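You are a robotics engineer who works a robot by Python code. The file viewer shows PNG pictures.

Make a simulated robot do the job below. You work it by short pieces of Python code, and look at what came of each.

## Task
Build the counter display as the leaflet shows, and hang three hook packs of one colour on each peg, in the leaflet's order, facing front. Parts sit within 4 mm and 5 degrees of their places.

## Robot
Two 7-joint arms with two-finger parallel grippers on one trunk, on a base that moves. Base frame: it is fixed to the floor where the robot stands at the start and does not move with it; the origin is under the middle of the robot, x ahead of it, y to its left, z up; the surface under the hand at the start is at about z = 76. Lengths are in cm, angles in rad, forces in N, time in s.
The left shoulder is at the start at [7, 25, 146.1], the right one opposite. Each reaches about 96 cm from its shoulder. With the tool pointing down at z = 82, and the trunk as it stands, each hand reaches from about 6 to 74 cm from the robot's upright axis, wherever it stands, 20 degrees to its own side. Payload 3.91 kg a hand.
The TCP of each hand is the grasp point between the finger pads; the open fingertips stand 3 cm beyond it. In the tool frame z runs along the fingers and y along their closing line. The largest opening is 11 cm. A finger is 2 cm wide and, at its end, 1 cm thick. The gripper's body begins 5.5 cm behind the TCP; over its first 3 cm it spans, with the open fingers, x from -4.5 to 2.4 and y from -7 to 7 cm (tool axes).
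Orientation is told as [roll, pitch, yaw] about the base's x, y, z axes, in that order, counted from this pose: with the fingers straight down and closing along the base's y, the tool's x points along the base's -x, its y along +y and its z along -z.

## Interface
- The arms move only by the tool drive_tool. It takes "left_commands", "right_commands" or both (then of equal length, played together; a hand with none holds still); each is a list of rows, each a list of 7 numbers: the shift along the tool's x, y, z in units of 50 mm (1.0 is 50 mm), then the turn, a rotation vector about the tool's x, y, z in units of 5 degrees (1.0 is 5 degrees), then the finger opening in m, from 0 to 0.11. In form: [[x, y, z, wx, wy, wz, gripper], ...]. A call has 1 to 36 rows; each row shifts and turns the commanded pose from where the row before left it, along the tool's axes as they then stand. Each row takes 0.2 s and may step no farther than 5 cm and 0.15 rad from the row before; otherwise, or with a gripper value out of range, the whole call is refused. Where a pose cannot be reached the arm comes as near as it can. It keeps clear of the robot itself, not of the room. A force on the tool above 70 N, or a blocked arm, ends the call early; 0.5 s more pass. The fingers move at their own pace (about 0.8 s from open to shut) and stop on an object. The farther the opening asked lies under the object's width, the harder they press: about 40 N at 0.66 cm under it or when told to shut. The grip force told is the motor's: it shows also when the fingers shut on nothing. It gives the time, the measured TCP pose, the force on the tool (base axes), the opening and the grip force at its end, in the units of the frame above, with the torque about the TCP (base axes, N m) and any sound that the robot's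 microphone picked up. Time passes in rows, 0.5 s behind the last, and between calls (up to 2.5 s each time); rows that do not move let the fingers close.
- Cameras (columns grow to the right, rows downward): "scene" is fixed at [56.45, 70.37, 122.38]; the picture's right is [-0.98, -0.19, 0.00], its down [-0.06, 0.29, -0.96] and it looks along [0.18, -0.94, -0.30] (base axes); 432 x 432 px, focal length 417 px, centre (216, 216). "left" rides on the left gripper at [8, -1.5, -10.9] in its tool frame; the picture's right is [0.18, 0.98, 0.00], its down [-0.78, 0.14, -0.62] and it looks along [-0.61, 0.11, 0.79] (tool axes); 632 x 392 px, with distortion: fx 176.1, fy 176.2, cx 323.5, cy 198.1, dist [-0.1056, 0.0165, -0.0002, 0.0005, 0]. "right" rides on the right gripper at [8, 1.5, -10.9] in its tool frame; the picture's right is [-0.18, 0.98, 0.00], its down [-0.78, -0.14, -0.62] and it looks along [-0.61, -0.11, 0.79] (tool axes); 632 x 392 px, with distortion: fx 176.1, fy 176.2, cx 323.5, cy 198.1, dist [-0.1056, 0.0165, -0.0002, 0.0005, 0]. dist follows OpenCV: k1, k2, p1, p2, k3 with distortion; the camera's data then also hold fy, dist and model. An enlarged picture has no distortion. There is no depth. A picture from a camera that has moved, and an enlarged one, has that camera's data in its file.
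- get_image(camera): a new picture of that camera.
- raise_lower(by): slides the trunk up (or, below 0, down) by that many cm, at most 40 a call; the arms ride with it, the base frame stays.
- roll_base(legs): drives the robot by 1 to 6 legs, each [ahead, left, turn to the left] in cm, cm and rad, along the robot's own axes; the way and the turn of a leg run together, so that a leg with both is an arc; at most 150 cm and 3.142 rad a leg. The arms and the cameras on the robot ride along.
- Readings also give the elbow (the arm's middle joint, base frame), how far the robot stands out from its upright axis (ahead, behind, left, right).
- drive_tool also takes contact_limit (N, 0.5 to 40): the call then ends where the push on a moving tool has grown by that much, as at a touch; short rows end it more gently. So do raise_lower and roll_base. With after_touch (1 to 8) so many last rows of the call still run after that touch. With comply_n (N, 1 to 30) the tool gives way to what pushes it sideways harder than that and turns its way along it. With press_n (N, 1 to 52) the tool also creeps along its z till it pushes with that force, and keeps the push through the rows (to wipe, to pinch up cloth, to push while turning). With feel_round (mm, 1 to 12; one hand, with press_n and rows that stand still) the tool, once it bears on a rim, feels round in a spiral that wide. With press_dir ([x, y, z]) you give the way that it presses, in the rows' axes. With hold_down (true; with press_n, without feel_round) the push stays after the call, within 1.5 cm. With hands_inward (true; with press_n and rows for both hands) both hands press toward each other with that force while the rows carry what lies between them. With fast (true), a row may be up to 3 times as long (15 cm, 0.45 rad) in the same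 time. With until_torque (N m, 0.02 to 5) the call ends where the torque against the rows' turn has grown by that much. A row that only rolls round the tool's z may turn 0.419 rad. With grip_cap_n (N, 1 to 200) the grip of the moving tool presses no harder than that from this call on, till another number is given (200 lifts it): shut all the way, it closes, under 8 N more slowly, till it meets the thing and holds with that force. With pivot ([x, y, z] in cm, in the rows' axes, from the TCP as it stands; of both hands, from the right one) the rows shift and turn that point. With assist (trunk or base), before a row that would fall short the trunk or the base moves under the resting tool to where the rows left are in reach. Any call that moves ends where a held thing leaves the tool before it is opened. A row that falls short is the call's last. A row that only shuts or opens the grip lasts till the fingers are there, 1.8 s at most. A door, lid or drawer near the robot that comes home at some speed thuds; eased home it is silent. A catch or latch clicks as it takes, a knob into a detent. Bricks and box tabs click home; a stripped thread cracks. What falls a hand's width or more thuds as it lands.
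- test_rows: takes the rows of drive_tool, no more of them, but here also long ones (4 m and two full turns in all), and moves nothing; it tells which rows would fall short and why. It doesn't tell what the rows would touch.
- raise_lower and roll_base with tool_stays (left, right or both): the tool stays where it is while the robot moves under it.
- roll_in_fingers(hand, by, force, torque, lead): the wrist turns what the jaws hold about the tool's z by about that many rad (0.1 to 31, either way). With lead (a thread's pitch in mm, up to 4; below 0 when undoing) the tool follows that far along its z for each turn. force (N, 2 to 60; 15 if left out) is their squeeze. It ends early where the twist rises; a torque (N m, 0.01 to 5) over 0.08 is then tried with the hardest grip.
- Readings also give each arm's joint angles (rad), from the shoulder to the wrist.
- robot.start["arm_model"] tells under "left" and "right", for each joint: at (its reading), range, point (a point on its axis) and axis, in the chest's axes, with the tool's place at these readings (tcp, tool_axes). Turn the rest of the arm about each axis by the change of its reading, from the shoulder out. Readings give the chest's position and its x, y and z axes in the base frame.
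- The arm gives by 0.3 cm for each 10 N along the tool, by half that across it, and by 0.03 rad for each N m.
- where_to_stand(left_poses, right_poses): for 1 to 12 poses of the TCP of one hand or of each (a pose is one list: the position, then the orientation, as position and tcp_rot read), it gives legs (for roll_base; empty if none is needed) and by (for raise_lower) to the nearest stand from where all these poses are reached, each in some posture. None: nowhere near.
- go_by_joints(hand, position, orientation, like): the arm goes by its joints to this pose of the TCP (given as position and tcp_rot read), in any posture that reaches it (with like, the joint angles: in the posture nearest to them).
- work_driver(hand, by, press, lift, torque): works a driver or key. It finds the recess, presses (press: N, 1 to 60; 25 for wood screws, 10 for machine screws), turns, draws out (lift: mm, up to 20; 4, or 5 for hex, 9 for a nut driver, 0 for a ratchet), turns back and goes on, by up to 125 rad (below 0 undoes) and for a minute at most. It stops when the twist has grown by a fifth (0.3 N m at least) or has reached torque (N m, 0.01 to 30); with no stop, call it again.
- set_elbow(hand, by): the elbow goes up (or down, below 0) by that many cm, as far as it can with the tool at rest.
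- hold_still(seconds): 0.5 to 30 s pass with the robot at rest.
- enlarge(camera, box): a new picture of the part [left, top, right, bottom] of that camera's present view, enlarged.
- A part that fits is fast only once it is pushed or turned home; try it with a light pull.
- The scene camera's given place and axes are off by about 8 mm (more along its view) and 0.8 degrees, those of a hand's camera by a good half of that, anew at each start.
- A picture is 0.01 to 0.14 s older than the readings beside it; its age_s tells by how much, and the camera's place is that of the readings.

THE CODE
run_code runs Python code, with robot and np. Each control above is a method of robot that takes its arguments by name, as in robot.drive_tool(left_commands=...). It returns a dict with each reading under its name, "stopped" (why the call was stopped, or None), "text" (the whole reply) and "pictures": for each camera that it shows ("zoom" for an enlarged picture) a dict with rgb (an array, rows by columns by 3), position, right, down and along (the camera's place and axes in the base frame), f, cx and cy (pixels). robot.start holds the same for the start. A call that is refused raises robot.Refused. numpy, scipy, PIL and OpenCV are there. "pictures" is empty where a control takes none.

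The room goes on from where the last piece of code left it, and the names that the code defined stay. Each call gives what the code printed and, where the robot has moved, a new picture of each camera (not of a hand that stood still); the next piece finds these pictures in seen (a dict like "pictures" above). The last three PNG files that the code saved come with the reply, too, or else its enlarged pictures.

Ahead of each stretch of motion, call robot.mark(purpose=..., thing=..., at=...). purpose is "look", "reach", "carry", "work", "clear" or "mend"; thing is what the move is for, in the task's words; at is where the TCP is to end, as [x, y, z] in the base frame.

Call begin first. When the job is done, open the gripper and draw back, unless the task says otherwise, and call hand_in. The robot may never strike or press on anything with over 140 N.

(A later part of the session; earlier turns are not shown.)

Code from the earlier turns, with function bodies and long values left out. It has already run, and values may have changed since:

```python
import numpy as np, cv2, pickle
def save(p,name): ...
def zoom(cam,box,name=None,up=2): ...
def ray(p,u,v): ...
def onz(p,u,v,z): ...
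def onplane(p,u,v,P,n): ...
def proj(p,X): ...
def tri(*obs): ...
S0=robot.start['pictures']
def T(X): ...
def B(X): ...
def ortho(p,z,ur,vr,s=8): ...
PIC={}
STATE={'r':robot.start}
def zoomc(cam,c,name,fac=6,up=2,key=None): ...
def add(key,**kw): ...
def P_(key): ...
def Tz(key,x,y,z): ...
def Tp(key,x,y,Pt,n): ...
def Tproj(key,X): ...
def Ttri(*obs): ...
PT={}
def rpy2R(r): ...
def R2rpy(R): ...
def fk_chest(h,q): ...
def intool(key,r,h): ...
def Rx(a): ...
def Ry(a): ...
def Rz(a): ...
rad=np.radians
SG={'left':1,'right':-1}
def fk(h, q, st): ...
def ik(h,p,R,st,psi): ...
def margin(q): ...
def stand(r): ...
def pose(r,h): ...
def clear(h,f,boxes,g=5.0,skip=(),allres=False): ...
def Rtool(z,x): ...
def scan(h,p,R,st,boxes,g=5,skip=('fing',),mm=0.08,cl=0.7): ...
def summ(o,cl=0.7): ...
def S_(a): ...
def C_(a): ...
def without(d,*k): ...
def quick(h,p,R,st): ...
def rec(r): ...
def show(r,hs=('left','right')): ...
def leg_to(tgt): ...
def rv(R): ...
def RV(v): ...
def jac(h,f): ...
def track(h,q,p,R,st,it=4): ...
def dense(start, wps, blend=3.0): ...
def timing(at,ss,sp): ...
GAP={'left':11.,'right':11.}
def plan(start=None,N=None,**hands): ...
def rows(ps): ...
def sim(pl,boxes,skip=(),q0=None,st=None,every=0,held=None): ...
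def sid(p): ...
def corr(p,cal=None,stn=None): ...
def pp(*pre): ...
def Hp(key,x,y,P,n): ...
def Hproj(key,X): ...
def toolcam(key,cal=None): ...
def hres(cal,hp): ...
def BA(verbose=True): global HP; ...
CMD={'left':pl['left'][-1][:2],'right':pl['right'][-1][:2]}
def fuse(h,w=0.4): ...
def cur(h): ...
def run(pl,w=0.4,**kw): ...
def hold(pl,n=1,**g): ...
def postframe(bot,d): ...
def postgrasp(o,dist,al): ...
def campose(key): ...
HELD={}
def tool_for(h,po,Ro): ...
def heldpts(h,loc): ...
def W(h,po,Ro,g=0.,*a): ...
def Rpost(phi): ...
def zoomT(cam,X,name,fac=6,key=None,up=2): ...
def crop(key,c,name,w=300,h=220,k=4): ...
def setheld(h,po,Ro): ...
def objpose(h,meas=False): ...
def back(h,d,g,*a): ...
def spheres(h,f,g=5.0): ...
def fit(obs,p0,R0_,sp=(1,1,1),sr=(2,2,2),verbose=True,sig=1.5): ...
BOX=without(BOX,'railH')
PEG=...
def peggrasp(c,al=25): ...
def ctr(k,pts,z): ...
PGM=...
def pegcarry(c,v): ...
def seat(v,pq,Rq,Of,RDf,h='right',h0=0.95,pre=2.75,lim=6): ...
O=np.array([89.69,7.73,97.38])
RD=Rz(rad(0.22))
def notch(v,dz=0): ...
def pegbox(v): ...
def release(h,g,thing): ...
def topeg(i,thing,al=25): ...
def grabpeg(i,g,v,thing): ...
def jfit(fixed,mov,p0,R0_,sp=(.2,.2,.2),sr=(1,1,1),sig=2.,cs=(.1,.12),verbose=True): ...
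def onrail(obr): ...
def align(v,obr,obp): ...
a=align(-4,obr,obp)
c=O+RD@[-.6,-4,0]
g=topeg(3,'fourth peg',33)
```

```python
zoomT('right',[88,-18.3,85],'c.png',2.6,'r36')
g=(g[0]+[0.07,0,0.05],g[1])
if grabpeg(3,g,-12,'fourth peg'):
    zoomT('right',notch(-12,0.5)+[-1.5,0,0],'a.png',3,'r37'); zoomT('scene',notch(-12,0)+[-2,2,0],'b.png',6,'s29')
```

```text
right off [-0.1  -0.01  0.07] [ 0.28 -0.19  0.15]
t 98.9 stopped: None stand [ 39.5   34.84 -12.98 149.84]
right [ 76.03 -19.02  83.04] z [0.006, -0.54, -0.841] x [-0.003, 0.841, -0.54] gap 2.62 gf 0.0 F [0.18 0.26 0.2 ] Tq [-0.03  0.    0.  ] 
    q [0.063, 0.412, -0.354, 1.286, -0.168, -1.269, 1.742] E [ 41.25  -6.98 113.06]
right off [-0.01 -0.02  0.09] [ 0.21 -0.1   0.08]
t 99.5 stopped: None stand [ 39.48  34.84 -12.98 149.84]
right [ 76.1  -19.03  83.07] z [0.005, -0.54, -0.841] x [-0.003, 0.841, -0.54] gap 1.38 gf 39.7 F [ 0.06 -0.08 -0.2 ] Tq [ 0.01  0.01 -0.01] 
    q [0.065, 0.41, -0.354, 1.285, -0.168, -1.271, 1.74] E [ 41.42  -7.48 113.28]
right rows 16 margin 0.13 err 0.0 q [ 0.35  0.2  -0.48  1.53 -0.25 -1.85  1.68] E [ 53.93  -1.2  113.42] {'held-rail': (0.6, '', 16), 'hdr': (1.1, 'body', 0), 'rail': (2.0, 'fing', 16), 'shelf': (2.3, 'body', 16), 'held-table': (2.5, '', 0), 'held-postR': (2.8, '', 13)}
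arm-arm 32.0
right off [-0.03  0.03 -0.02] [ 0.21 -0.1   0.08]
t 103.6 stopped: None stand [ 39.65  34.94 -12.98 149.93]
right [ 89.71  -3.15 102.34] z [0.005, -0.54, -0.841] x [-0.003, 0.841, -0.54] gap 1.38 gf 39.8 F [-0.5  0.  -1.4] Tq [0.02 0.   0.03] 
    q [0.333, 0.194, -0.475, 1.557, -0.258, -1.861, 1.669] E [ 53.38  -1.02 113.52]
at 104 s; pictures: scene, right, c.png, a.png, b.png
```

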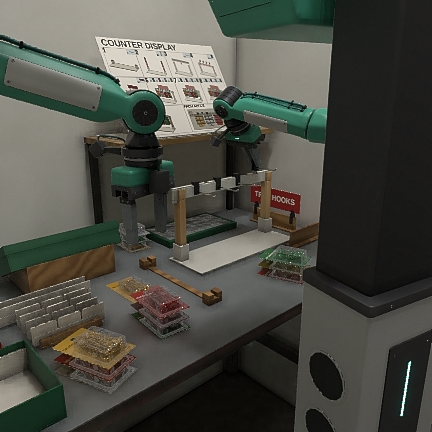

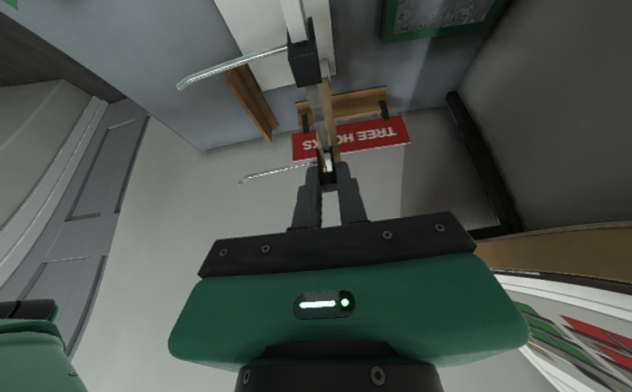

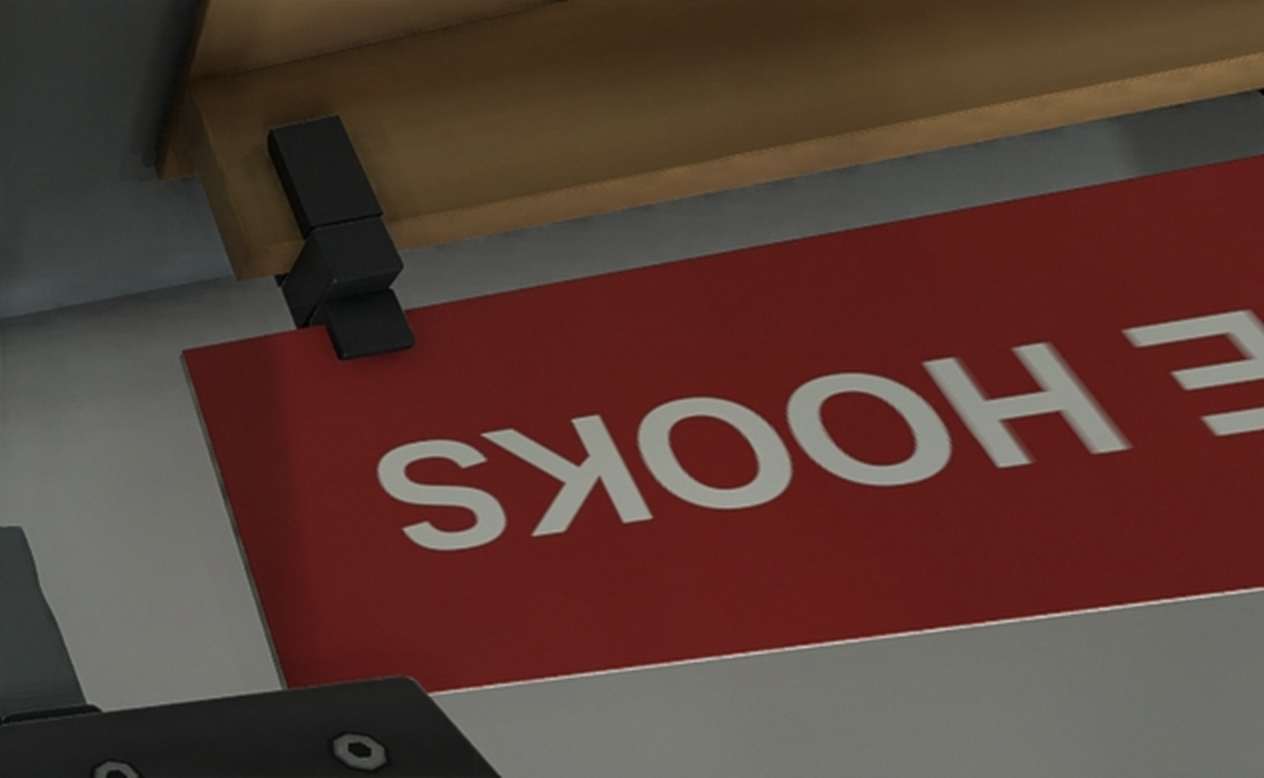

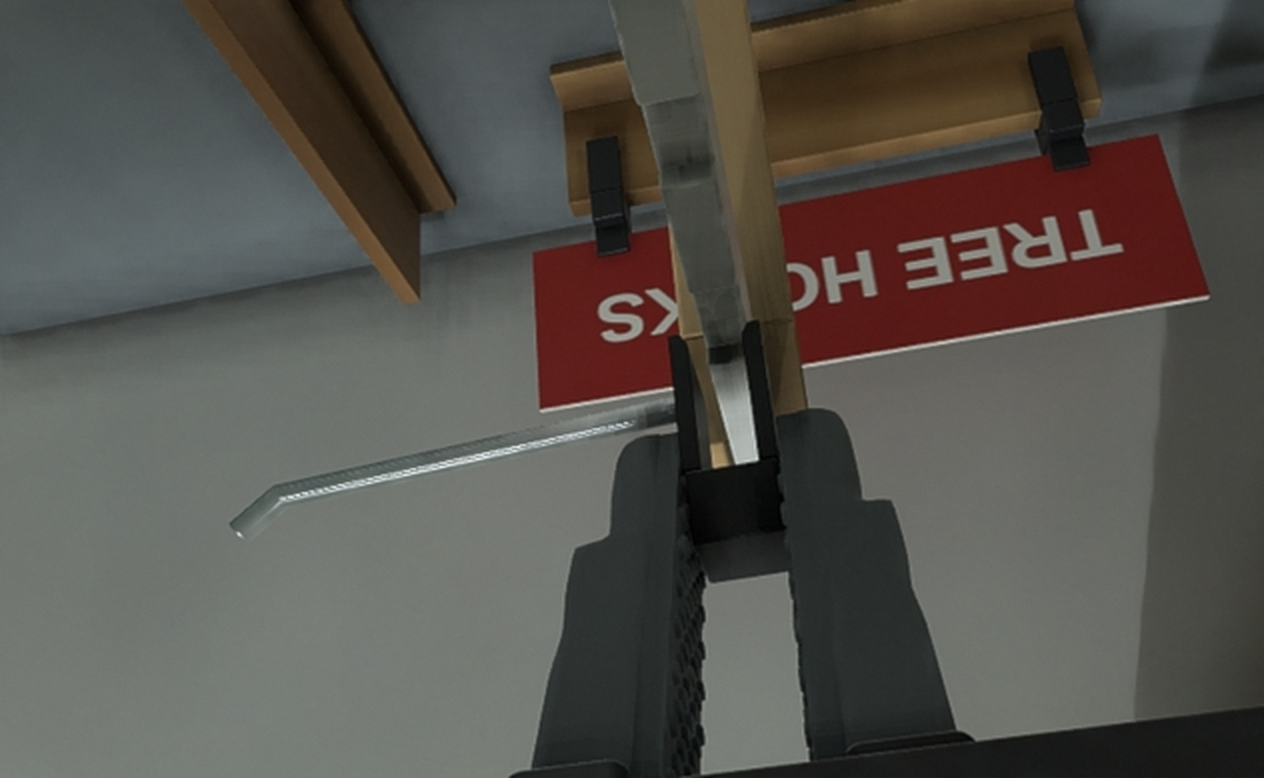

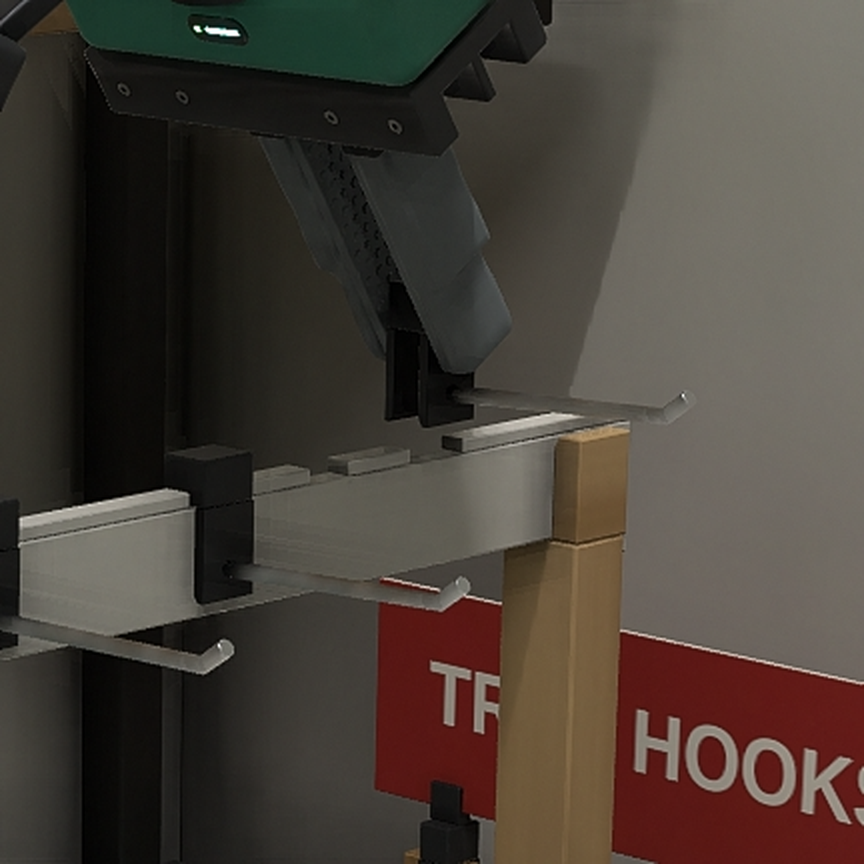

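```python
obr=[('r37',(-.35,-7.3,0),(640,107)),('r37',(.35,-7.3,0),(698,96)),('r37',(-.35,-8.7,0),(663,189)),('r37',(.35,-8.7,0),(712,180)),('r37',(-.35,-11,0),(693,294)),('r37',(.35,-11,0),(736,286)),('r37',(-.35,-13,0),(710,365)),('r37',(.35,-13,0),(744,360)),
('s29',(-.35,-3,0),(188,494)),('s29',(-.35,-7.3,0),(310,469)),('s29',(-.35,-8.7,0),(347,461)),('s29',(.35,-8.7,0),(328,458)),('s29',(-.35,-11,0),(409,449)),('s29',(-.35,-13,0),(461,438)),('s29',(.35,-13,0),(442,435))]
obp=[('r37',PGM[n],xy) for n,xy in dict(lF=(669,337),lB=(758,320),uF=(683,474),uB=(777,459),FL=(694,545),FR=(708,583),BR=(790,571),tip=(237,532),knee=(278,494)).items()]+[('s29',(-.67,.9,-3.62),(425,427)),('s29',(-.67,-.9,-3.62),(474,417)),('s29',(.67,.9,-3.62),(385,417)),('s29',PGM['tip'],(688,398)),('s29',PGM['BL'],(389,283))]
a=align(-12,obr,obp)
c=O+RD@[-.67,-12,0]; print(np.array([Tp('s29',*xy,c,[1,0,0])-c for xy in [(422,427),(474,417)]]).mean(0)); c=O+RD@[-.35,-12,0]; print(np.array([Tp('s29',*xy,c,[1,0,0])-c for xy in [(409,449),(461,438)]]).mean(0))
if a[-1]:
    r=seat(-12,a[0],RD,O,RD,h0=0.8,pre=2.9,lim=5)
    zoomT('scene',notch(-12,0)+[-2,2,0],'b.png',6,'s30')
```

```text
jfit [ 89.66  -4.26 101.61] d [-0.07 -0.    0.04] [-0.31  0.51 -0.18] sd [0.02 0.04 0.02] [0.57 0.22 0.33] cams [('right', array([ 0.04, -0.01,  0.02])), ('scene', array([ 0., -0.,  0.]))] 
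 res [0, 0, 0, 0, 0, 0, 1, 0, -1, 0, 0, 0, 0, 0, 2, -1, 0, -1, 0, 0, 0, 0, 0, 0, 0, 0, 1, 0, 0, 0, 0, 0, -2, 0, 1, -1, -2, -1, -1, 0, 1, 1, 1, 1, 0, -1, 1, 0, 0, 0, -1, 1, 1, 2, -1, 0, 1, -2]
tilt [-0.24  0.48 -0.16] offset [-0.09  0.    2.73]
[ 0.   -0.06  0.59]
[-0.    0.06  0.  ]
right off [-0.05  0.03  0.3 ] [ 0.15 -0.07  0.05]
t 105.9 stopped: stopped in row 7 (right hand): the force on the tool changed by as much as was asked; the commanded pose now lies on the row's line, as far along as the tool got stand [ 39.66  34.95 -12.98 149.89]
right [89.76 -3.15 99.07] z [0.005, -0.54, -0.841] x [-0.003, 0.841, -0.54] gap 1.38 gf 39.6 F [-0.12 -0.84  0.1 ] Tq [0.   0.03 0.03] 
    q [0.326, 0.187, -0.49, 1.475, -0.257, -1.784, 1.709] E [ 53.28  -0.72 113.11]
["stopped in row 7 (right hand): the force on the tool changed by as much as was asked; the commanded pose now lies on the row's line, as far along as the tool got"]
end [-0.04  0.03  0.14]
at 106 s; pictures: scene, right, b.png
```

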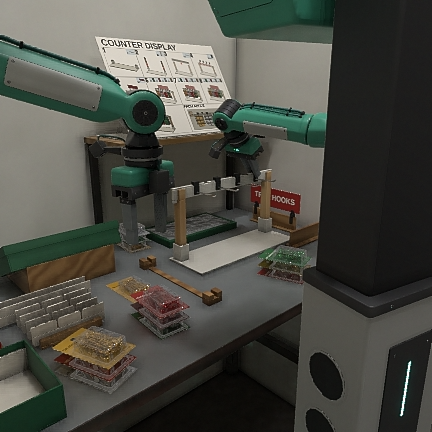

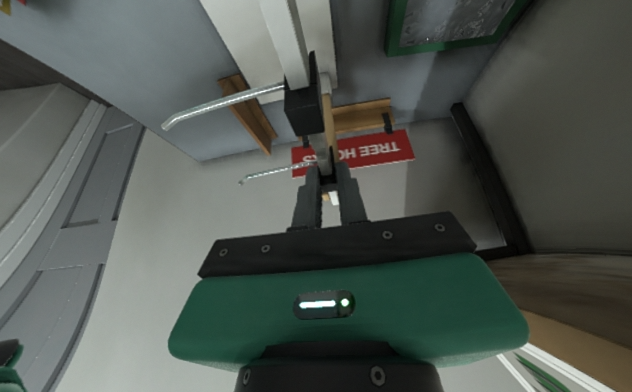

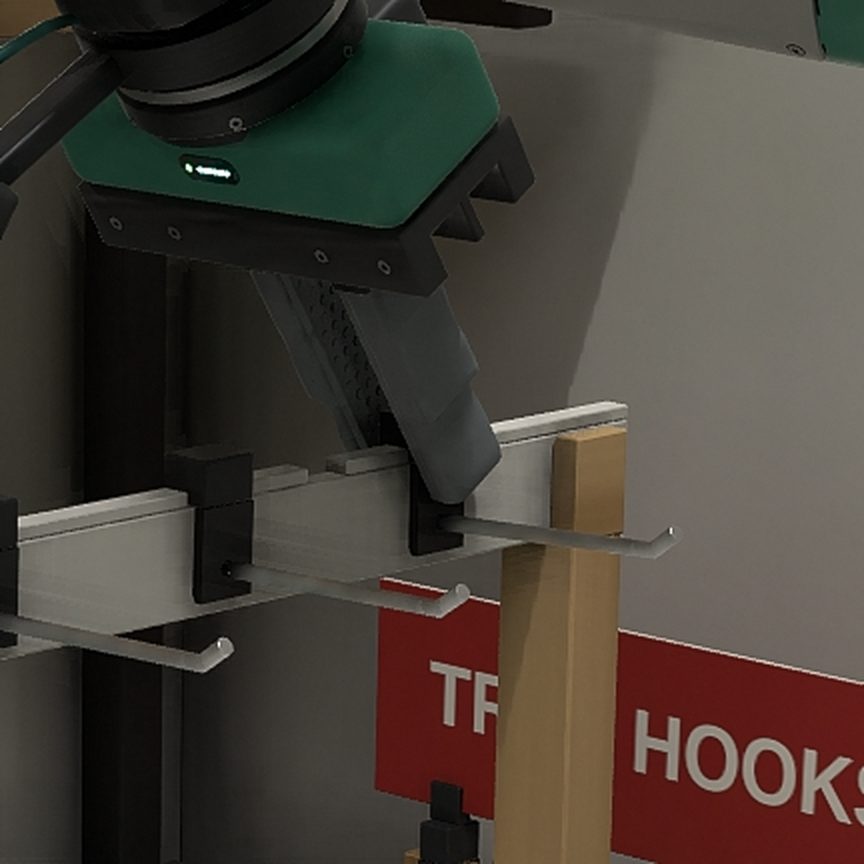

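```python
print('floor line',[Tz('r0',*xy,0) for xy in [(620,95),(655,2)]],[Tz('l0',*xy,0) for xy in [(396,146),(476,2)]],[Tz('r5',*xy,0) for xy in [(616,100),(654,4)]])
tl,tr=toolcam('l0'),toolcam('r0')
for x in (1.5,2.0,2.3): print(x,onplane(tl,231/2,685/2,[x,0,0],np.array([1.,0,0])),onplane(tl,990/2,697/2,[x,0,0],np.array([1.,0,0])),onplane(tr,338/2,680/2,[x,0,0],np.array([1.,0,0])),onplane(tr,1060/2,657/2,[x,0,0],np.array([1.,0,0])))
print('table edge',[Tz('r35',*xy,76.1) for xy in [(5,476),(700,340),(1260,240)]])
zoomT('right',[62,-25,76],'a.png',4,'r38'); zoomT('right',[115,-24,78],'b.png',4,'r39'); zoomT('scene',[53.6,-24.8,76],None,6,'s31')
p=dict(S0['scene'],cam='scene',up=1); PIC['s00']=p; crop('s00',(392,256),'c.png',80,60,12)
add('r37',hBN=(532,253),hTN=(540,408),hBF=(1157,135),hTF=(1208,295),c1a=(587,141),c1b=(617,137),c2a=(1030,52),c2b=(1062,47))
add('s10',hTF=(145,156)); add('r36',hBN=(184,351),c1a=(271,129),c1b=(338,115)); add('r33',hBN=(246,360),c1a=(310,197),c1b=(360,190))
sd=BA(); pp('hT','hB','c1','c2')
```

```text
floor line [array([ 49.46, -24.75,   0.  ]), array([ 28.99, -25.24,   0.  ])] [array([ 85.54, -24.5 ,   0.  ]), array([ 44.6 , -25.25,  -0.  ])] [array([ 50.14, -25.73,   0.  ]), array([ 28.67, -25.37,   0.  ])]
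1.5 [ 1.5  -5.72 -9.97] [ 1.5   6.05 -9.83] [ 1.5  -6.02 -9.74] [ 1.5   5.83 -9.88]
2.0 [  2.    -5.37 -10.03] [ 2.    5.45 -9.9 ] [ 2.   -5.48 -9.83] [ 2.    5.46 -9.96]
2.3 [  2.3   -5.16 -10.07] [ 2.3   5.09 -9.94] [ 2.3  -5.15 -9.89] [  2.3    5.24 -10.  ]
table edge [array([ 56.  , -24.83,  76.1 ]), array([ 74.35, -24.58,  76.1 ]), array([ 87.  , -24.72,  76.1 ])]
rms 0.65 hand 0.58
scene [ 0.04 -0.14  0.06] [-0.47 -0.35  0.4 ] sd [0.03 0.03 0.02] [0.07 0.06 0.08]
left [ 0.09  0.64 -0.27] [0.06 0.14 0.25] sd [0.04 0.04 0.04] [0.02 0.03 0.03]
right [-0.19 -0.07 -0.06] [-0.48  0.01  0.19] sd [0.05 0.05 0.04] [0.02 0.03 0.02]
  outlier l18 lsTFL [-2.28  7.4 ] 4.9
  outlier r1 rsTBL [-2.83  6.22] 4.7
  outlier r1 p1FR [ 5.29 -2.69] 3.8
hTN [ 82.3  -18.46  89.18] [0.03 0.07 0.04]
hBN [ 82.31 -18.41  82.63] [0.02 0.05 0.04]
hBF [104.27 -18.33  82.62] [0.08 0.11 0.07]
c1a [ 84.7  -17.82  78.61] [0.03 0.06 0.05]
c1b [ 85.9  -17.86  78.56] [0.03 0.06 0.05]
c2a [100.73 -17.79  78.6 ] [0.07 0.09 0.07]
c2b [101.95 -17.86  78.51] [0.07 0.1  0.07]
hTF [104.25 -18.36  89.15] [0.1  0.13 0.07]
at 106 s; pictures: a.png, b.png, c.png
```

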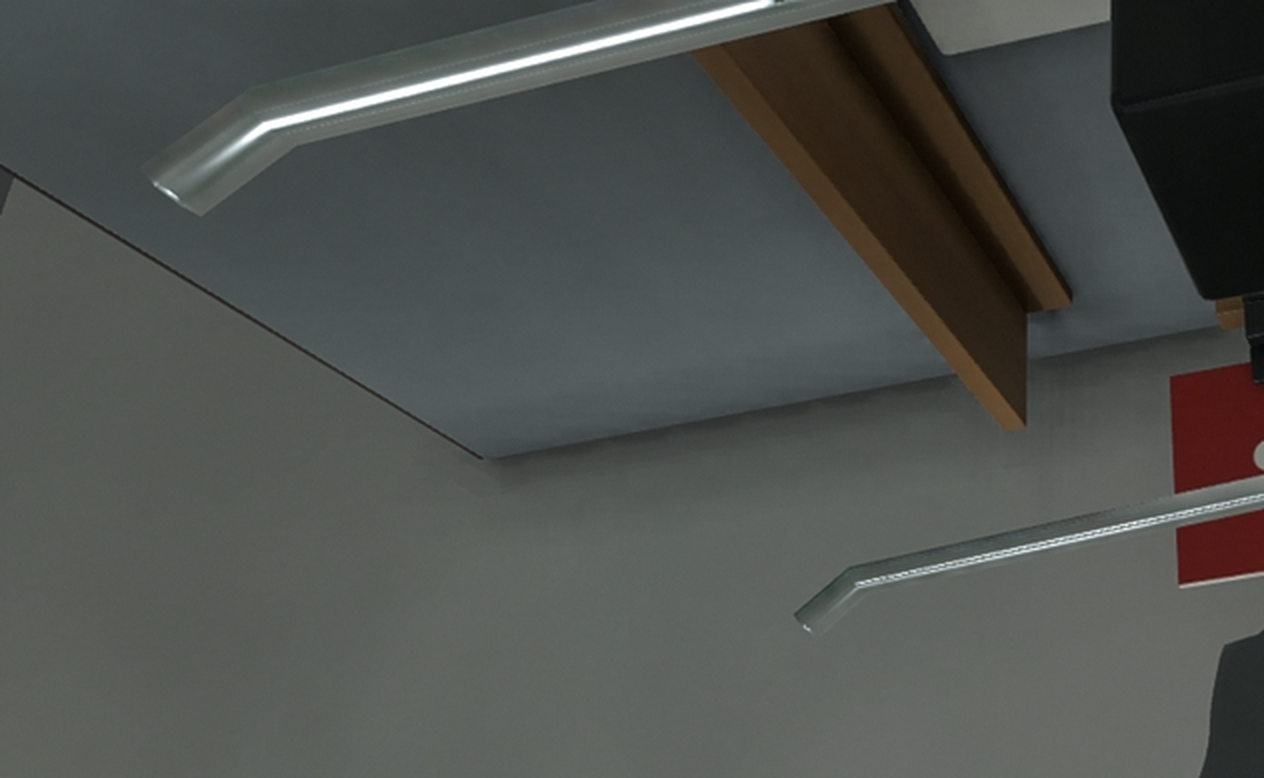

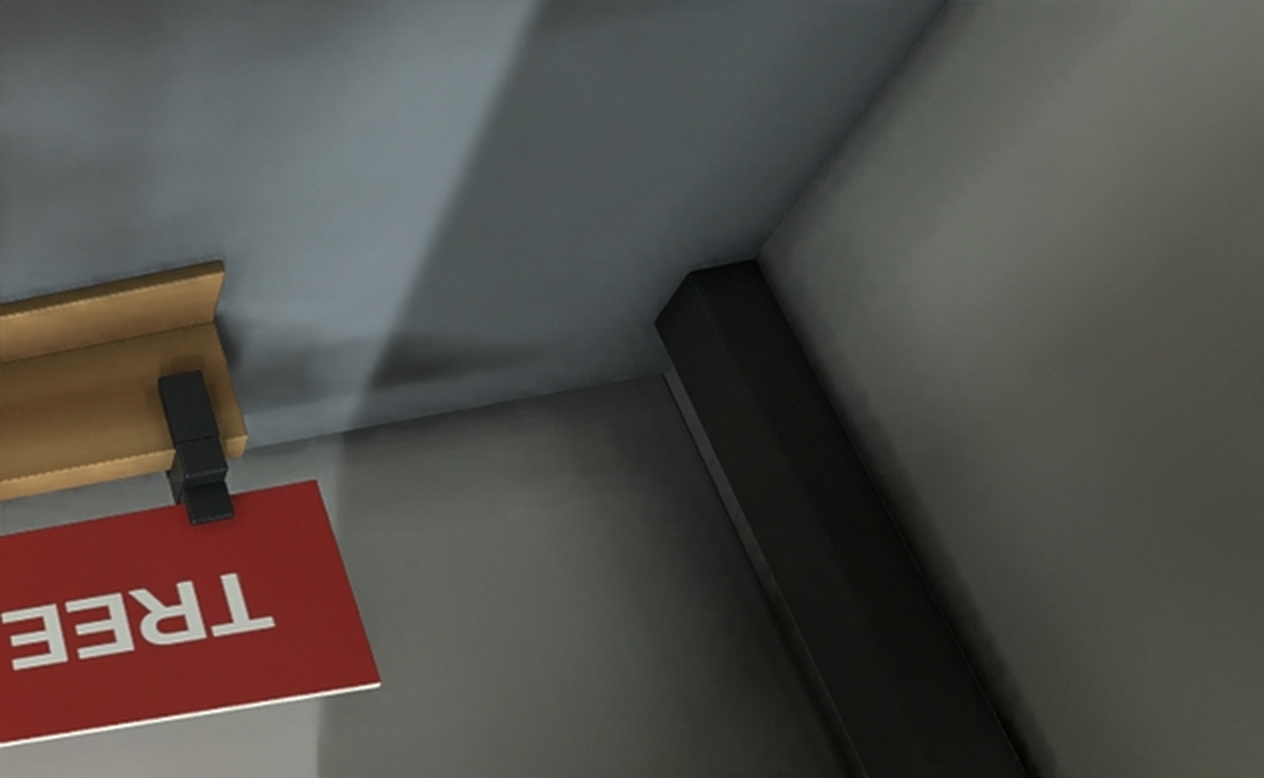

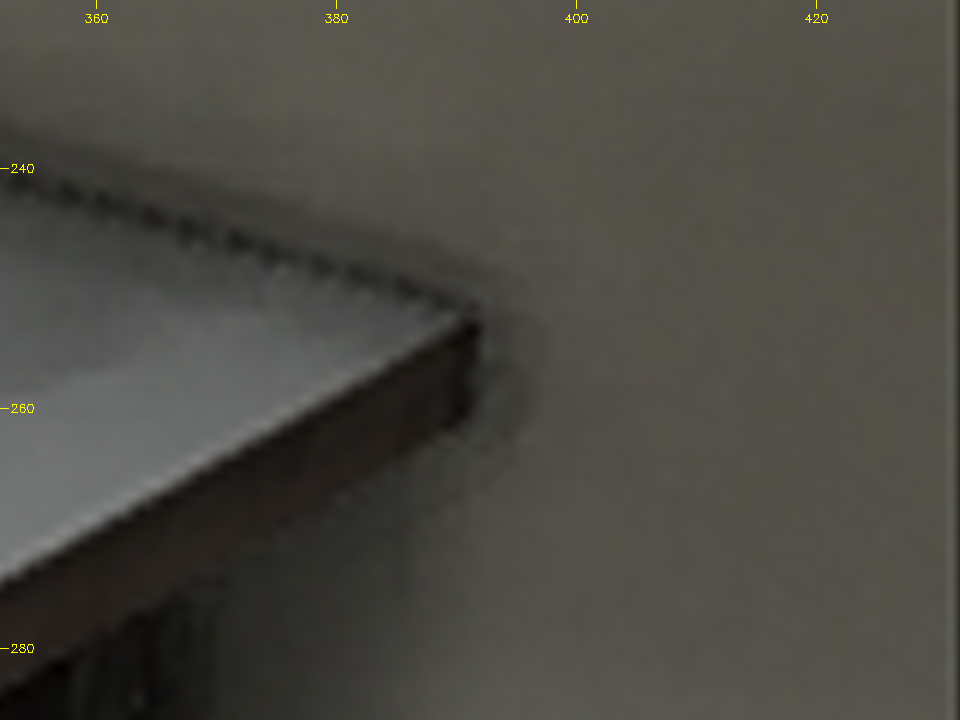

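```python
BOX['w4'],BOX['k4']=pegbox(-12); BOX['pegs']=([74.3,-22,76],[77.9,-5.5,81.1]); BOX['wallR']=([15,-60,0],[130,-25.0,250])
BOX['shelf']=([98.35,-22.9,107.1],[120,36.8,108.95]); BOX['brkL']=([100,31.5,105.1],[120,35,107.1]); BOX['brkR']=([100,-21,105.1],[120,-18,107.1])
# header frame: as it will stand (x back, y left, z up), origin at the middle of its top edge
Hc=np.array([93.29,-18.5,89.17]); HR=Rz(rad(-90+0.2))
hdrloc=[(0,y,z) for y in np.linspace(-11,11,12) for z in(0,-6.55)]+[(x,y+d,z) for x in(-.67,.67) for y in(-8,8) for d in(-.6,.6) for z in(-7,-10.6)]
Rh=Rx(rad(-1.2))@Rz(rad(0.2))@Rtool([S_(25),0,-C_(25)],[-1,0,0]); gh=(np.array([88,-18.52,87.0])-3*Rh[:,2],Rh); print(gh)
p,R=CMD['right']; GAP['right']=2.8
wr=[(p+[0,0,3.4],R,2.8,0.6,1.5),([79,-11,101.5],Rtool([0.2,-0.15,-1],[-1,0.25,0]),2.2,1,4),(gh[0]-Rh[:,2]*8+[0,1.2,0],Rh,2.0,0.6,2),(gh[0]-Rh[:,2]*4,Rh,2.0,0.4)]
pl=plan(right=wr); q=sim(pl,BOX,every=4)
pl2=plan(start={'right':pl['right'][-1]},right=[gh+(2.0,0.4)]); q=sim(pl2,BOX,q0=q)
Hsave=HELD['right']; HELD['right']=(gh[1].T@(Hc-gh[0]),gh[1].T@HR)
HF=O+[0,0,7.8]
def hdrcarry(): return [W('right',Hc+[0,0,3.2],HR,0,0.4,1),W('right',[84,-16.8,101],HR,0,0.8,4),W('right',[80,-11,110.5],Rz(rad(-68)),0,1,5),W('right',HF+[-1,-1,4.8],RD,0,1,2),W('right',HF+[0,0,3.4],RD,0,0.4)]
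pl3=plan(start={'right':gh+(0.3,)},right=hdrcarry()); q=sim(pl3,without(BOX,'hdr','hdrH'),q0=q,every=4,held={'right':heldpts('right',hdrloc)})
```

```text
(array([ 86.73, -18.47,  89.72]), array([[-0.91, -0.  ,  0.42],
       [-0.01,  1.  , -0.02],
       [-0.42, -0.02, -0.91]]))
    0 [89.76 -3.15 99.07] [ 0.33  0.19 -0.49  1.46 -0.25 -1.77  1.71] [ 53.5   -0.65 113.14]
    4 [ 88.58  -4.01 102.36] [ 0.31  0.26 -0.49  1.61 -0.18 -1.82  1.56] [ 52.04  -3.12 113.4 ]
    8 [ 84.84  -6.74 102.03] [ 0.22  0.46 -0.49  1.77  0.07 -1.69  1.19] [ 46.46  -9.57 114.86]
    12 [ 81.1   -9.47 101.69] [ 0.15  0.67 -0.48  1.86  0.36 -1.53  0.81] [ 41.82 -15.81 118.48]
    16 [ 80.37 -12.9  100.09] [ 0.11  0.8  -0.47  1.81  0.57 -1.28  0.47] [ 39.37 -19.46 121.76]
    20 [ 83.65 -17.29  96.24] [ 0.13  0.81 -0.48  1.6   0.71 -0.94  0.15] [ 39.78 -19.92 122.22]
right rows 23 margin 0.16 err 0.0 q [ 0.18  0.77 -0.5   1.47  0.73 -0.88  0.08] E [ 41.48 -18.87 121.15] {'wallR': (-1.6, 'upper', 19), 'w4': (-0.3, 'fing', 0), 'k4': (0.6, 'fing', 1), 'rail': (0.9, 'fing', 1), 'hdr': (1.5, 'fing', 23), 'shelf': (2.4, 'body', 0)}
arm-arm 32.0
right rows 4 margin 1.05 err 0.0 q [ 0.23  0.69 -0.54  1.32  0.72 -0.82  0.01] E [ 43.88 -17.07 119.66] {'wallR': (-0.4, 'upper', 0), 'hdr': (0.6, 'fing', 3)}
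arm-arm 32.0
    0 [ 86.73 -18.47  89.72] [ 0.23  0.69 -0.54  1.32  0.72 -0.82  0.01] [ 43.88 -17.07 119.66]
    4 [ 85.   -18.15  94.53] [ 0.17  0.78 -0.5   1.5   0.72 -0.91  0.1 ] [ 41.22 -19.24 121.51]
    8 [ 77.5  -16.45 102.25] [-0.05  1.01 -0.39  1.87  0.77 -0.96  0.24] [ 34.05 -23.67 127.78]
    12 [ 75.31 -12.22 110.85] [-0.04  1.22 -0.38  2.07  1.09 -0.96 -0.12] [ 33.77 -27.68 135.52]
    16 [ 80.9   -6.96 110.8 ] [ 0.28  1.01 -0.56  1.94  1.23 -1.19 -0.63] [ 40.88 -25.28 129.2 ]
    20 [ 86.63  -1.7  110.6 ] [ 0.53  0.81 -0.71  1.74  1.3  -1.41 -1.05] [ 50.05 -21.77 125.98]
    24 [ 89.66   1.17 109.13] [ 0.62  0.69 -0.78  1.61  1.29 -1.46 -1.21] [ 54.41 -19.17 124.88]
right rows 24 margin 0.44 err 0.0 q [ 0.62  0.69 -0.78  1.61  1.29 -1.46 -1.21] E [ 54.41 -19.17 124.88] {'wallR': (-9.2, 'upper', 12), 'held-postR': (-0.5, '', 10), 'held-rail': (-0.4, '', 10), 'held-k2': (1.2, '', 20), 'held-k3': (1.4, '', 16), 'held-k4': (1.5, '', 21), 'held-table': (2.5, '', 0), 'held-k1': (2.5, '', 24)}
arm-arm 32.0
at 106 s; pictures: none, as the robot has not moved
```

```python
def swivel_to(h,q,st,dz):
    f=fk(h,q,st); z1=f['E'][2]+dz; q=q.copy()
    for i in range(400):
        g=fk(h,q,st); J=jac(h,g); n=np.linalg.svd(J)[2][-1]; d=(fk(h,q+1e-3*n,st)['E'][2]-g['E'][2])/1e-3
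        e=z1-g['E'][2]
        if abs(e)<0.05 or abs(d)<1.0: break
        q2=track(h,q+n*np.clip(e/d,-.01,.01),f['p'],f['R'],st,1)
        if margin(q2)<0.03 and margin(q2)<margin(q): break
        q=q2
    return q
def hdrcarry(): return [W('right',Hc+[0,0,3.2],HR,0,0.4,1),W('right',[84,-18,102],HR,0,0.8,4),W('right',[80,-15.5,111.5],Rz(rad(-82)),0,1,3),W('right',[82,-4,110.5],Rz(rad(-35)),0,1,5),W('right',HF+[-.5,-.5,4.8],RD,0,1,1.5),W('right',HF+[0,0,3.4],RD,0,0.4)]
st=stand(STATE['r'])
for name,xd,tilt,ug in [('far',[1,0,0],20,88.5),('far',[1,0,0],10,90),('near',[-1,0,0],25,88)]:
    print('==',name,tilt)
    Rh=Rx(rad(-1.2))@Rz(rad(0.2))@Rtool([S_(tilt),0,-C_(tilt)],xd); gh=(np.array([ug,-18.52,87.0])-3*Rh[:,2],Rh)
    wr=[(p+[0,0,3.4],R,2.8,0.6,1.5),([80,-11,101.5],Rtool([0.15,-0.15,-1],[xd[0],0.25,0]),2.2,1,4),(gh[0]-Rh[:,2]*8+[0,1.2,0],Rh,2.0,0.6,2),(gh[0]-Rh[:,2]*4,Rh,2.0,0.4)]
    pl=plan(right=wr); q0={h:np.array(STATE['r'][h+'_joint angles']) for h in SG}
    if name=='near': q0['right']=swivel_to('right',q0['right'],st,-3); print(fk('right',q0['right'],st)['E'])
    q=sim(pl,BOX,q0=q0)
    pl2=plan(start={'right':pl['right'][-1]},right=[gh+(2.0,0.4)]); q=sim(pl2,BOX,q0=q)
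    if name=='near': q['right']=swivel_to('right',q['right'],st,-4); print(fk('right',q['right'],st)['E'])
    HELD['right']=(gh[1].T@(Hc-gh[0]),gh[1].T@HR)
    pl3=plan(start={'right':gh+(0.3,)},right=hdrcarry()); q=sim(pl3,without(BOX,'hdr','hdrH'),q0=q,every=5,held={'right':heldpts('right',hdrloc)})
```

```text
== far 20
right rows 24 margin 0.15 err 0.0 q [ 0.22  0.02  0.45  1.42  0.13 -1.34  2.44] E [ 50.58   5.01 111.24] {'w4': (-0.3, 'fing', 0), 'wallR': (0.5, 'body', 24), 'k4': (0.6, 'fing', 1), 'rail': (0.9, 'fing', 1), 'hdr': (1.7, 'fing', 24), 'shelf': (2.4, 'body', 0), 'postR': (2.6, 'fing', 8)}
arm-arm 32.0
right rows 4 margin 0.42 err 0.0 q [ 0.25  0.03  0.45  1.28  0.13 -1.23  2.43] E [ 51.79   4.39 111.64] {'wallR': (0.5, 'body', 4), 'hdr': (0.6, 'fing', 3), 'rail': (2.0, 'body', 4), 'postR': (2.3, 'body', 4)}
arm-arm 32.0
    0 [ 87.47 -18.46  89.82] [ 0.25  0.03  0.45  1.28  0.13 -1.23  2.43] [ 51.79   4.39 111.64]
    5 [ 83.67 -18.26  96.97] [ 0.17  0.02  0.46  1.57  0.15 -1.45  2.44] [ 48.83   5.62 110.79]
    10 [ 75.26 -16.7  109.68] [ 0.07  0.05  0.52  2.02  0.27 -1.85  2.4 ] [ 44.57   5.06 110.21]
    15 [ 76.93 -11.63 111.53] [ 0.08  0.14  0.38  2.03  0.47 -1.98  2.11] [ 44.39   1.67 110.68]
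    20 [ 83.39  -4.14 110.91] [ 0.21  0.23  0.07  1.86  0.62 -2.    1.85] [ 48.72  -2.25 112.27]
    25 [ 89.66   1.91 109.23] [ 0.37  0.2  -0.14  1.65  0.63 -1.96  1.65] [ 54.77  -1.99 113.98]
right rows 25 margin 0.01 err 0.0 q [ 0.37  0.2  -0.14  1.65  0.63 -1.96  1.65] E [ 54.77  -1.99 113.98] {'wallR': (0.5, 'body', 3), 'held-rail': (0.6, '', 25), 'held-k2': (1.2, '', 22), 'held-k4': (1.7, '', 22), 'held-k3': (1.9, '', 18), 'rail': (2.0, 'body', 0), 'postR': (2.3, 'body', 0), 'held-table': (2.5, '', 0), 'held-k1': (2.5, '', 25)}
arm-arm 32.0
== far 10
right rows 24 margin 0.15 err 0.0 q [ 0.34  0.05  0.39  1.28 -0.   -1.46  2.52] E [ 55.03   3.11 112.9 ] {'w4': (-0.3, 'fing', 0), 'wallR': (0.6, 'body', 24), 'k4': (0.6, 'fing', 1), 'shelf': (0.8, 'cam', 24), 'rail': (0.9, 'fing', 1), 'hdr': (1.9, 'fing', 24), 'brkR': (2.5, 'cam', 24), 'postR': (2.6, 'fing', 8)}
arm-arm 32.0
right rows 4 margin 0.45 err 0.0 q [ 0.36  0.05  0.39  1.14 -0.   -1.34  2.52] E [ 55.75   2.57 113.27] {'rail': (0.1, 'body', 3), 'wallR': (0.5, 'body', 4), 'hdr': (0.6, 'fing', 3), 'shelf': (0.8, 'cam', 0), 'postR': (1.4, 'body', 3), 'brkR': (2.1, 'cam', 2)}
arm-arm 32.0
    0 [ 89.48 -18.46  89.95] [ 0.36  0.05  0.39  1.14 -0.   -1.34  2.52] [ 55.75   2.57 113.27]
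    5 [ 85.67 -18.25  97.11] [ 0.28  0.04  0.4   1.46  0.01 -1.57  2.51] [ 52.66   3.92 111.95]
    10 [ 77.26 -16.49 109.8 ] [ 0.17  0.06  0.43  1.94  0.1  -1.98  2.41] [ 48.47   3.87 110.91]
    15 [ 78.4  -10.52 111.67] [ 0.11  0.33  0.13  2.    0.49 -1.99  2.36] [ 43.82  -5.2  112.56]
    20 [ 84.01  -2.34 111.05] [ 0.26  0.34 -0.16  1.89  0.59 -1.97  2.03] [ 49.15  -6.32 113.83]
    25 [ 89.65   3.92 109.36] [ 0.4   0.28 -0.35  1.7   0.6  -1.92  1.81] [ 55.02  -4.9  115.11]
right rows 25 margin 0.01 err 0.0 q [ 0.4   0.28 -0.35  1.7   0.6  -1.92  1.81] E [ 55.02  -4.9  115.11] {'rail': (0.1, 'body', 0), 'wallR': (0.5, 'body', 3), 'shelf': (0.5, 'cam', 3), 'held-rail': (0.6, '', 25), 'held-k2': (1.2, '', 22), 'postR': (1.4, 'body', 0), 'held-k4': (1.7, '', 22), 'brkR': (1.8, 'cam', 2), 'held-k3': (1.9, '', 18), 'held-table': (2.5, '', 0), 'held-k1': (2.5, '', 25)}
arm-arm 32.0
== near 25
[ 52.59   6.93 111.65]
right rows 24 margin 0.24 err 0.0 q [ 0.08  0.55 -0.17  1.47  0.6  -1.04 -0.16] E [ 40.81 -12.06 115.84] {'w4': (-0.3, 'fing', 0), 'wallR': (0.5, 'body', 24), 'k4': (0.6, 'fing', 1), 'rail': (0.9, 'fing', 1), 'hdr': (1.5, 'fing', 24), 'shelf': (2.4, 'body', 0), 'postR': (2.8, 'fing', 8)}
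arm-arm 32.0
right rows 4 margin 0.9 err 0.0 q [ 0.14  0.5  -0.2   1.32  0.59 -0.96 -0.21] E [ 43.3  -10.88 115.22] {'wallR': (0.4, 'body', 4), 'hdr': (0.6, 'fing', 3)}
arm-arm 32.0
[ 46.85   0.34 111.25]
    0 [ 86.73 -18.47  89.72] [ 0.15  0.17  0.26  1.32  0.34 -1.12 -0.58] [ 46.85   0.34 111.25]
    5 [ 82.93 -18.26  96.86] [ 0.05  0.18  0.3   1.61  0.36 -1.32 -0.53] [ 42.92   0.53 110.8 ]
    10 [ 74.52 -16.77 109.59] [-0.09  0.26  0.41  2.05  0.53 -1.67 -0.52] [ 36.85  -1.26 111.39]
    15 [ 76.39 -12.04 111.43] [-0.04  0.37  0.28  2.03  0.77 -1.77 -0.83] [ 38.04  -5.83 112.8 ]
    20 [ 83.16  -4.8  110.81] [ 0.19  0.41 -0.02  1.84  0.88 -1.84 -1.18] [ 46.02  -8.53 114.26]
    25 [ 89.66   1.17 109.13] [ 0.39  0.34 -0.24  1.61  0.88 -1.85 -1.41] [ 53.86  -7.26 115.69]
right rows 25 margin 0.13 err 0.0 q [ 0.39  0.34 -0.24  1.61  0.88 -1.85 -1.41] E [ 53.86  -7.26 115.69] {'wallR': (0.4, 'body', 0), 'held-rail': (0.6, '', 25), 'held-k2': (1.2, '', 22), 'held-k4': (1.7, '', 22), 'held-k3': (1.9, '', 18), 'held-table': (2.5, '', 0), 'held-k1': (2.5, '', 25)}
arm-arm 32.0
at 106 s; pictures: none, as the robot has not moved
```

```python
Rh=Rx(rad(-1.2))@Rz(rad(0.2))@Rtool([S_(25),0,-C_(25)],[1,0,0]); gh=(np.array([88.5,-18.52,87.0])-3*Rh[:,2],Rh)
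GAP['right']=0
release('right',2.8,'fourth peg')
p,R=CMD['right']
wr=[(p+[0,0,3.4],R,2.8,0.6,1.5),([80,-11,101.5],Rtool([0.18,-0.15,-1],[1,0.25,0]),2.2,1,4),(gh[0]-Rh[:,2]*8+[0,2.2,0],Rh,2.0,0.6,2),(gh[0]-Rh[:,2]*4+[0,0.5,0],Rh,2.0,0.4)]
pl=plan(right=wr); q=sim(pl,BOX)
robot.mark(purpose='reach',thing='header',at=list(B(gh[0])))
r=run(pl,w=0.3)
zoomT('right',[85,-18.5,87],'a.png',2,'r40')
print(Tproj('r40',np.array([PT[n] for n in ['hTN','hBN','c1a','c1b']])))
```

```text
right off [ 0.02 -0.06 -0.02] [-0.06  0.1  -0.  ]
t 106.4 stopped: None stand [ 39.65  34.94 -12.98 149.9 ]
right [89.78 -3.21 99.05] z [0.003, -0.541, -0.841] x [-0.004, 0.841, -0.541] gap 2.85 gf 0.1 F [0.24 0.68 0.5 ] Tq [ 0.02  0.02 -0.02] 
    q [0.326, 0.188, -0.489, 1.475, -0.257, -1.784, 1.707] E [ 53.28  -0.72 113.11]
right rows 25 margin 0.15 err 0.0 q [ 0.17  0.01  0.47  1.46  0.2  -1.27  2.41] E [ 48.88   5.98 110.78] {'w4': (-0.3, 'fing', 0), 'k4': (0.6, 'fing', 1), 'rail': (0.9, 'fing', 1), 'wallR': (1.0, 'body', 25), 'hdr': (1.4, 'fing', 25), 'shelf': (2.4, 'body', 0), 'postR': (2.6, 'fing', 8)}
arm-arm 32.0
right off [ 0.06 -0.14 -0.1 ] [-0.15  0.06  0.14]
t 111.8 stopped: None stand [ 39.62  34.91 -12.98 149.94]
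right [ 85.6  -18.04  93.24] z [0.422, -0.019, -0.907] x [0.907, 0.015, 0.421] gap 2.06 gf 0.0 F [0.08 0.06 0.1 ] Tq [ 0.01 -0.   -0.01] 
    q [0.162, 0.002, 0.468, 1.477, 0.201, -1.276, 2.403] E [ 48.46   5.8  110.56]
[[630.51 498.45]
 [622.31 445.93]
 [599.67 376.51]
 [596.89 350.33]]
at 112 s; pictures: scene, right, a.png
```

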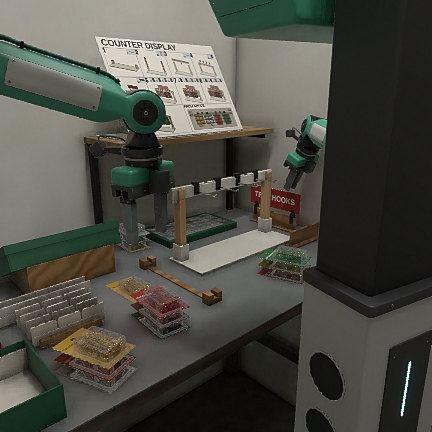

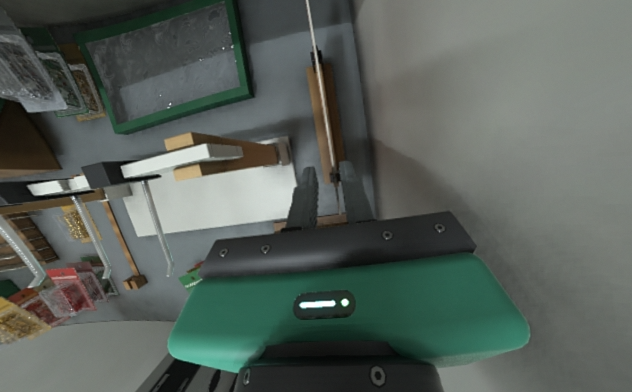

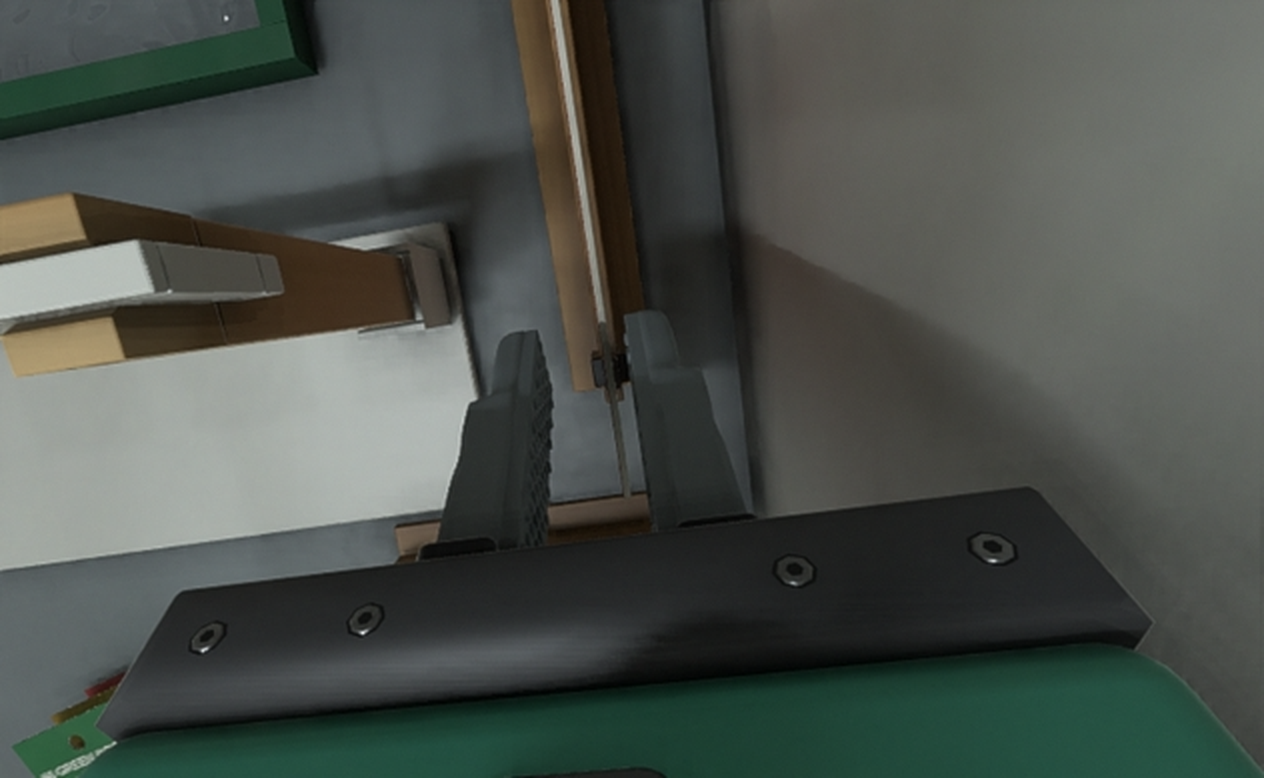

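```python
X=np.array([Tz('r40',*xy,89.17) for xy in [(628,497),(600,310),(556,0)]]); print(X,campose('r40')[0],CMD['right'][0])
zoomT('right',[84,0,96],'b.png',3.3,'r41'); zoomT('scene',[84,8,96],'c.png',4.2,'s32')
vv=np.interp(88.5,X[:,0],X[:,1])-campose('r40')[0][1]+CMD['right'][0][1]; print(vv)
gh=(gh[0]+[0,0.5*(vv+18.52),0],gh[1])
pl=plan(right=[(gh[0]-Rh[:,2]*2.3,Rh,1.8,0.3,0.8),gh+(1.8,0.3)])
r=run(pl,w=0.25,contact_limit=6)
if not r['stopped']: r=run({'right':[cur('right'),cur('right')[:2]+(0.,)]},w=0)
zoomT('right',[89,-18.5,87],'a.png',1.8,'r42')
```

```text
[[ 82.36 -18.39  89.17]
 [ 87.88 -18.35  89.17]
 [ 95.58 -18.35  89.17]] [ 85.61 -17.79  93.28] [ 85.56 -17.94  93.31]
-18.502388371710875
right off [-0.22  0.09 -0.04] [-0.15  0.18  0.14]
t 113.9 stopped: None stand [ 39.62  34.91 -12.98 149.94]
right [ 87.02 -18.37  89.68] z [0.42, -0.019, -0.907] x [0.908, 0.015, 0.42] gap 1.83 gf 0.0 F [-0.48  0.14 -0.9 ] Tq [ 0.   -0.04 -0.02] 
    q [0.208, 0.014, 0.469, 1.323, 0.195, -1.171, 2.381] E [ 50.21   5.12 111.29]
right off [-0.12  0.06  0.05] [-0.01  0.02  0.1 ]
t 114.4 stopped: None stand [ 39.62  34.93 -12.98 149.94]
right [ 87.06 -18.37  89.76] z [0.422, -0.017, -0.907] x [0.907, 0.014, 0.421] gap 0.07 gf 39.7 F [0.72 0.54 0.  ] Tq [ 0.1  -0.02 -0.02] 
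    q [0.208, 0.012, 0.469, 1.326, 0.197, -1.175, 2.381] E [ 50.21   5.12 111.29]
at 114 s; pictures: scene, right, b.png, c.png, a.png
```

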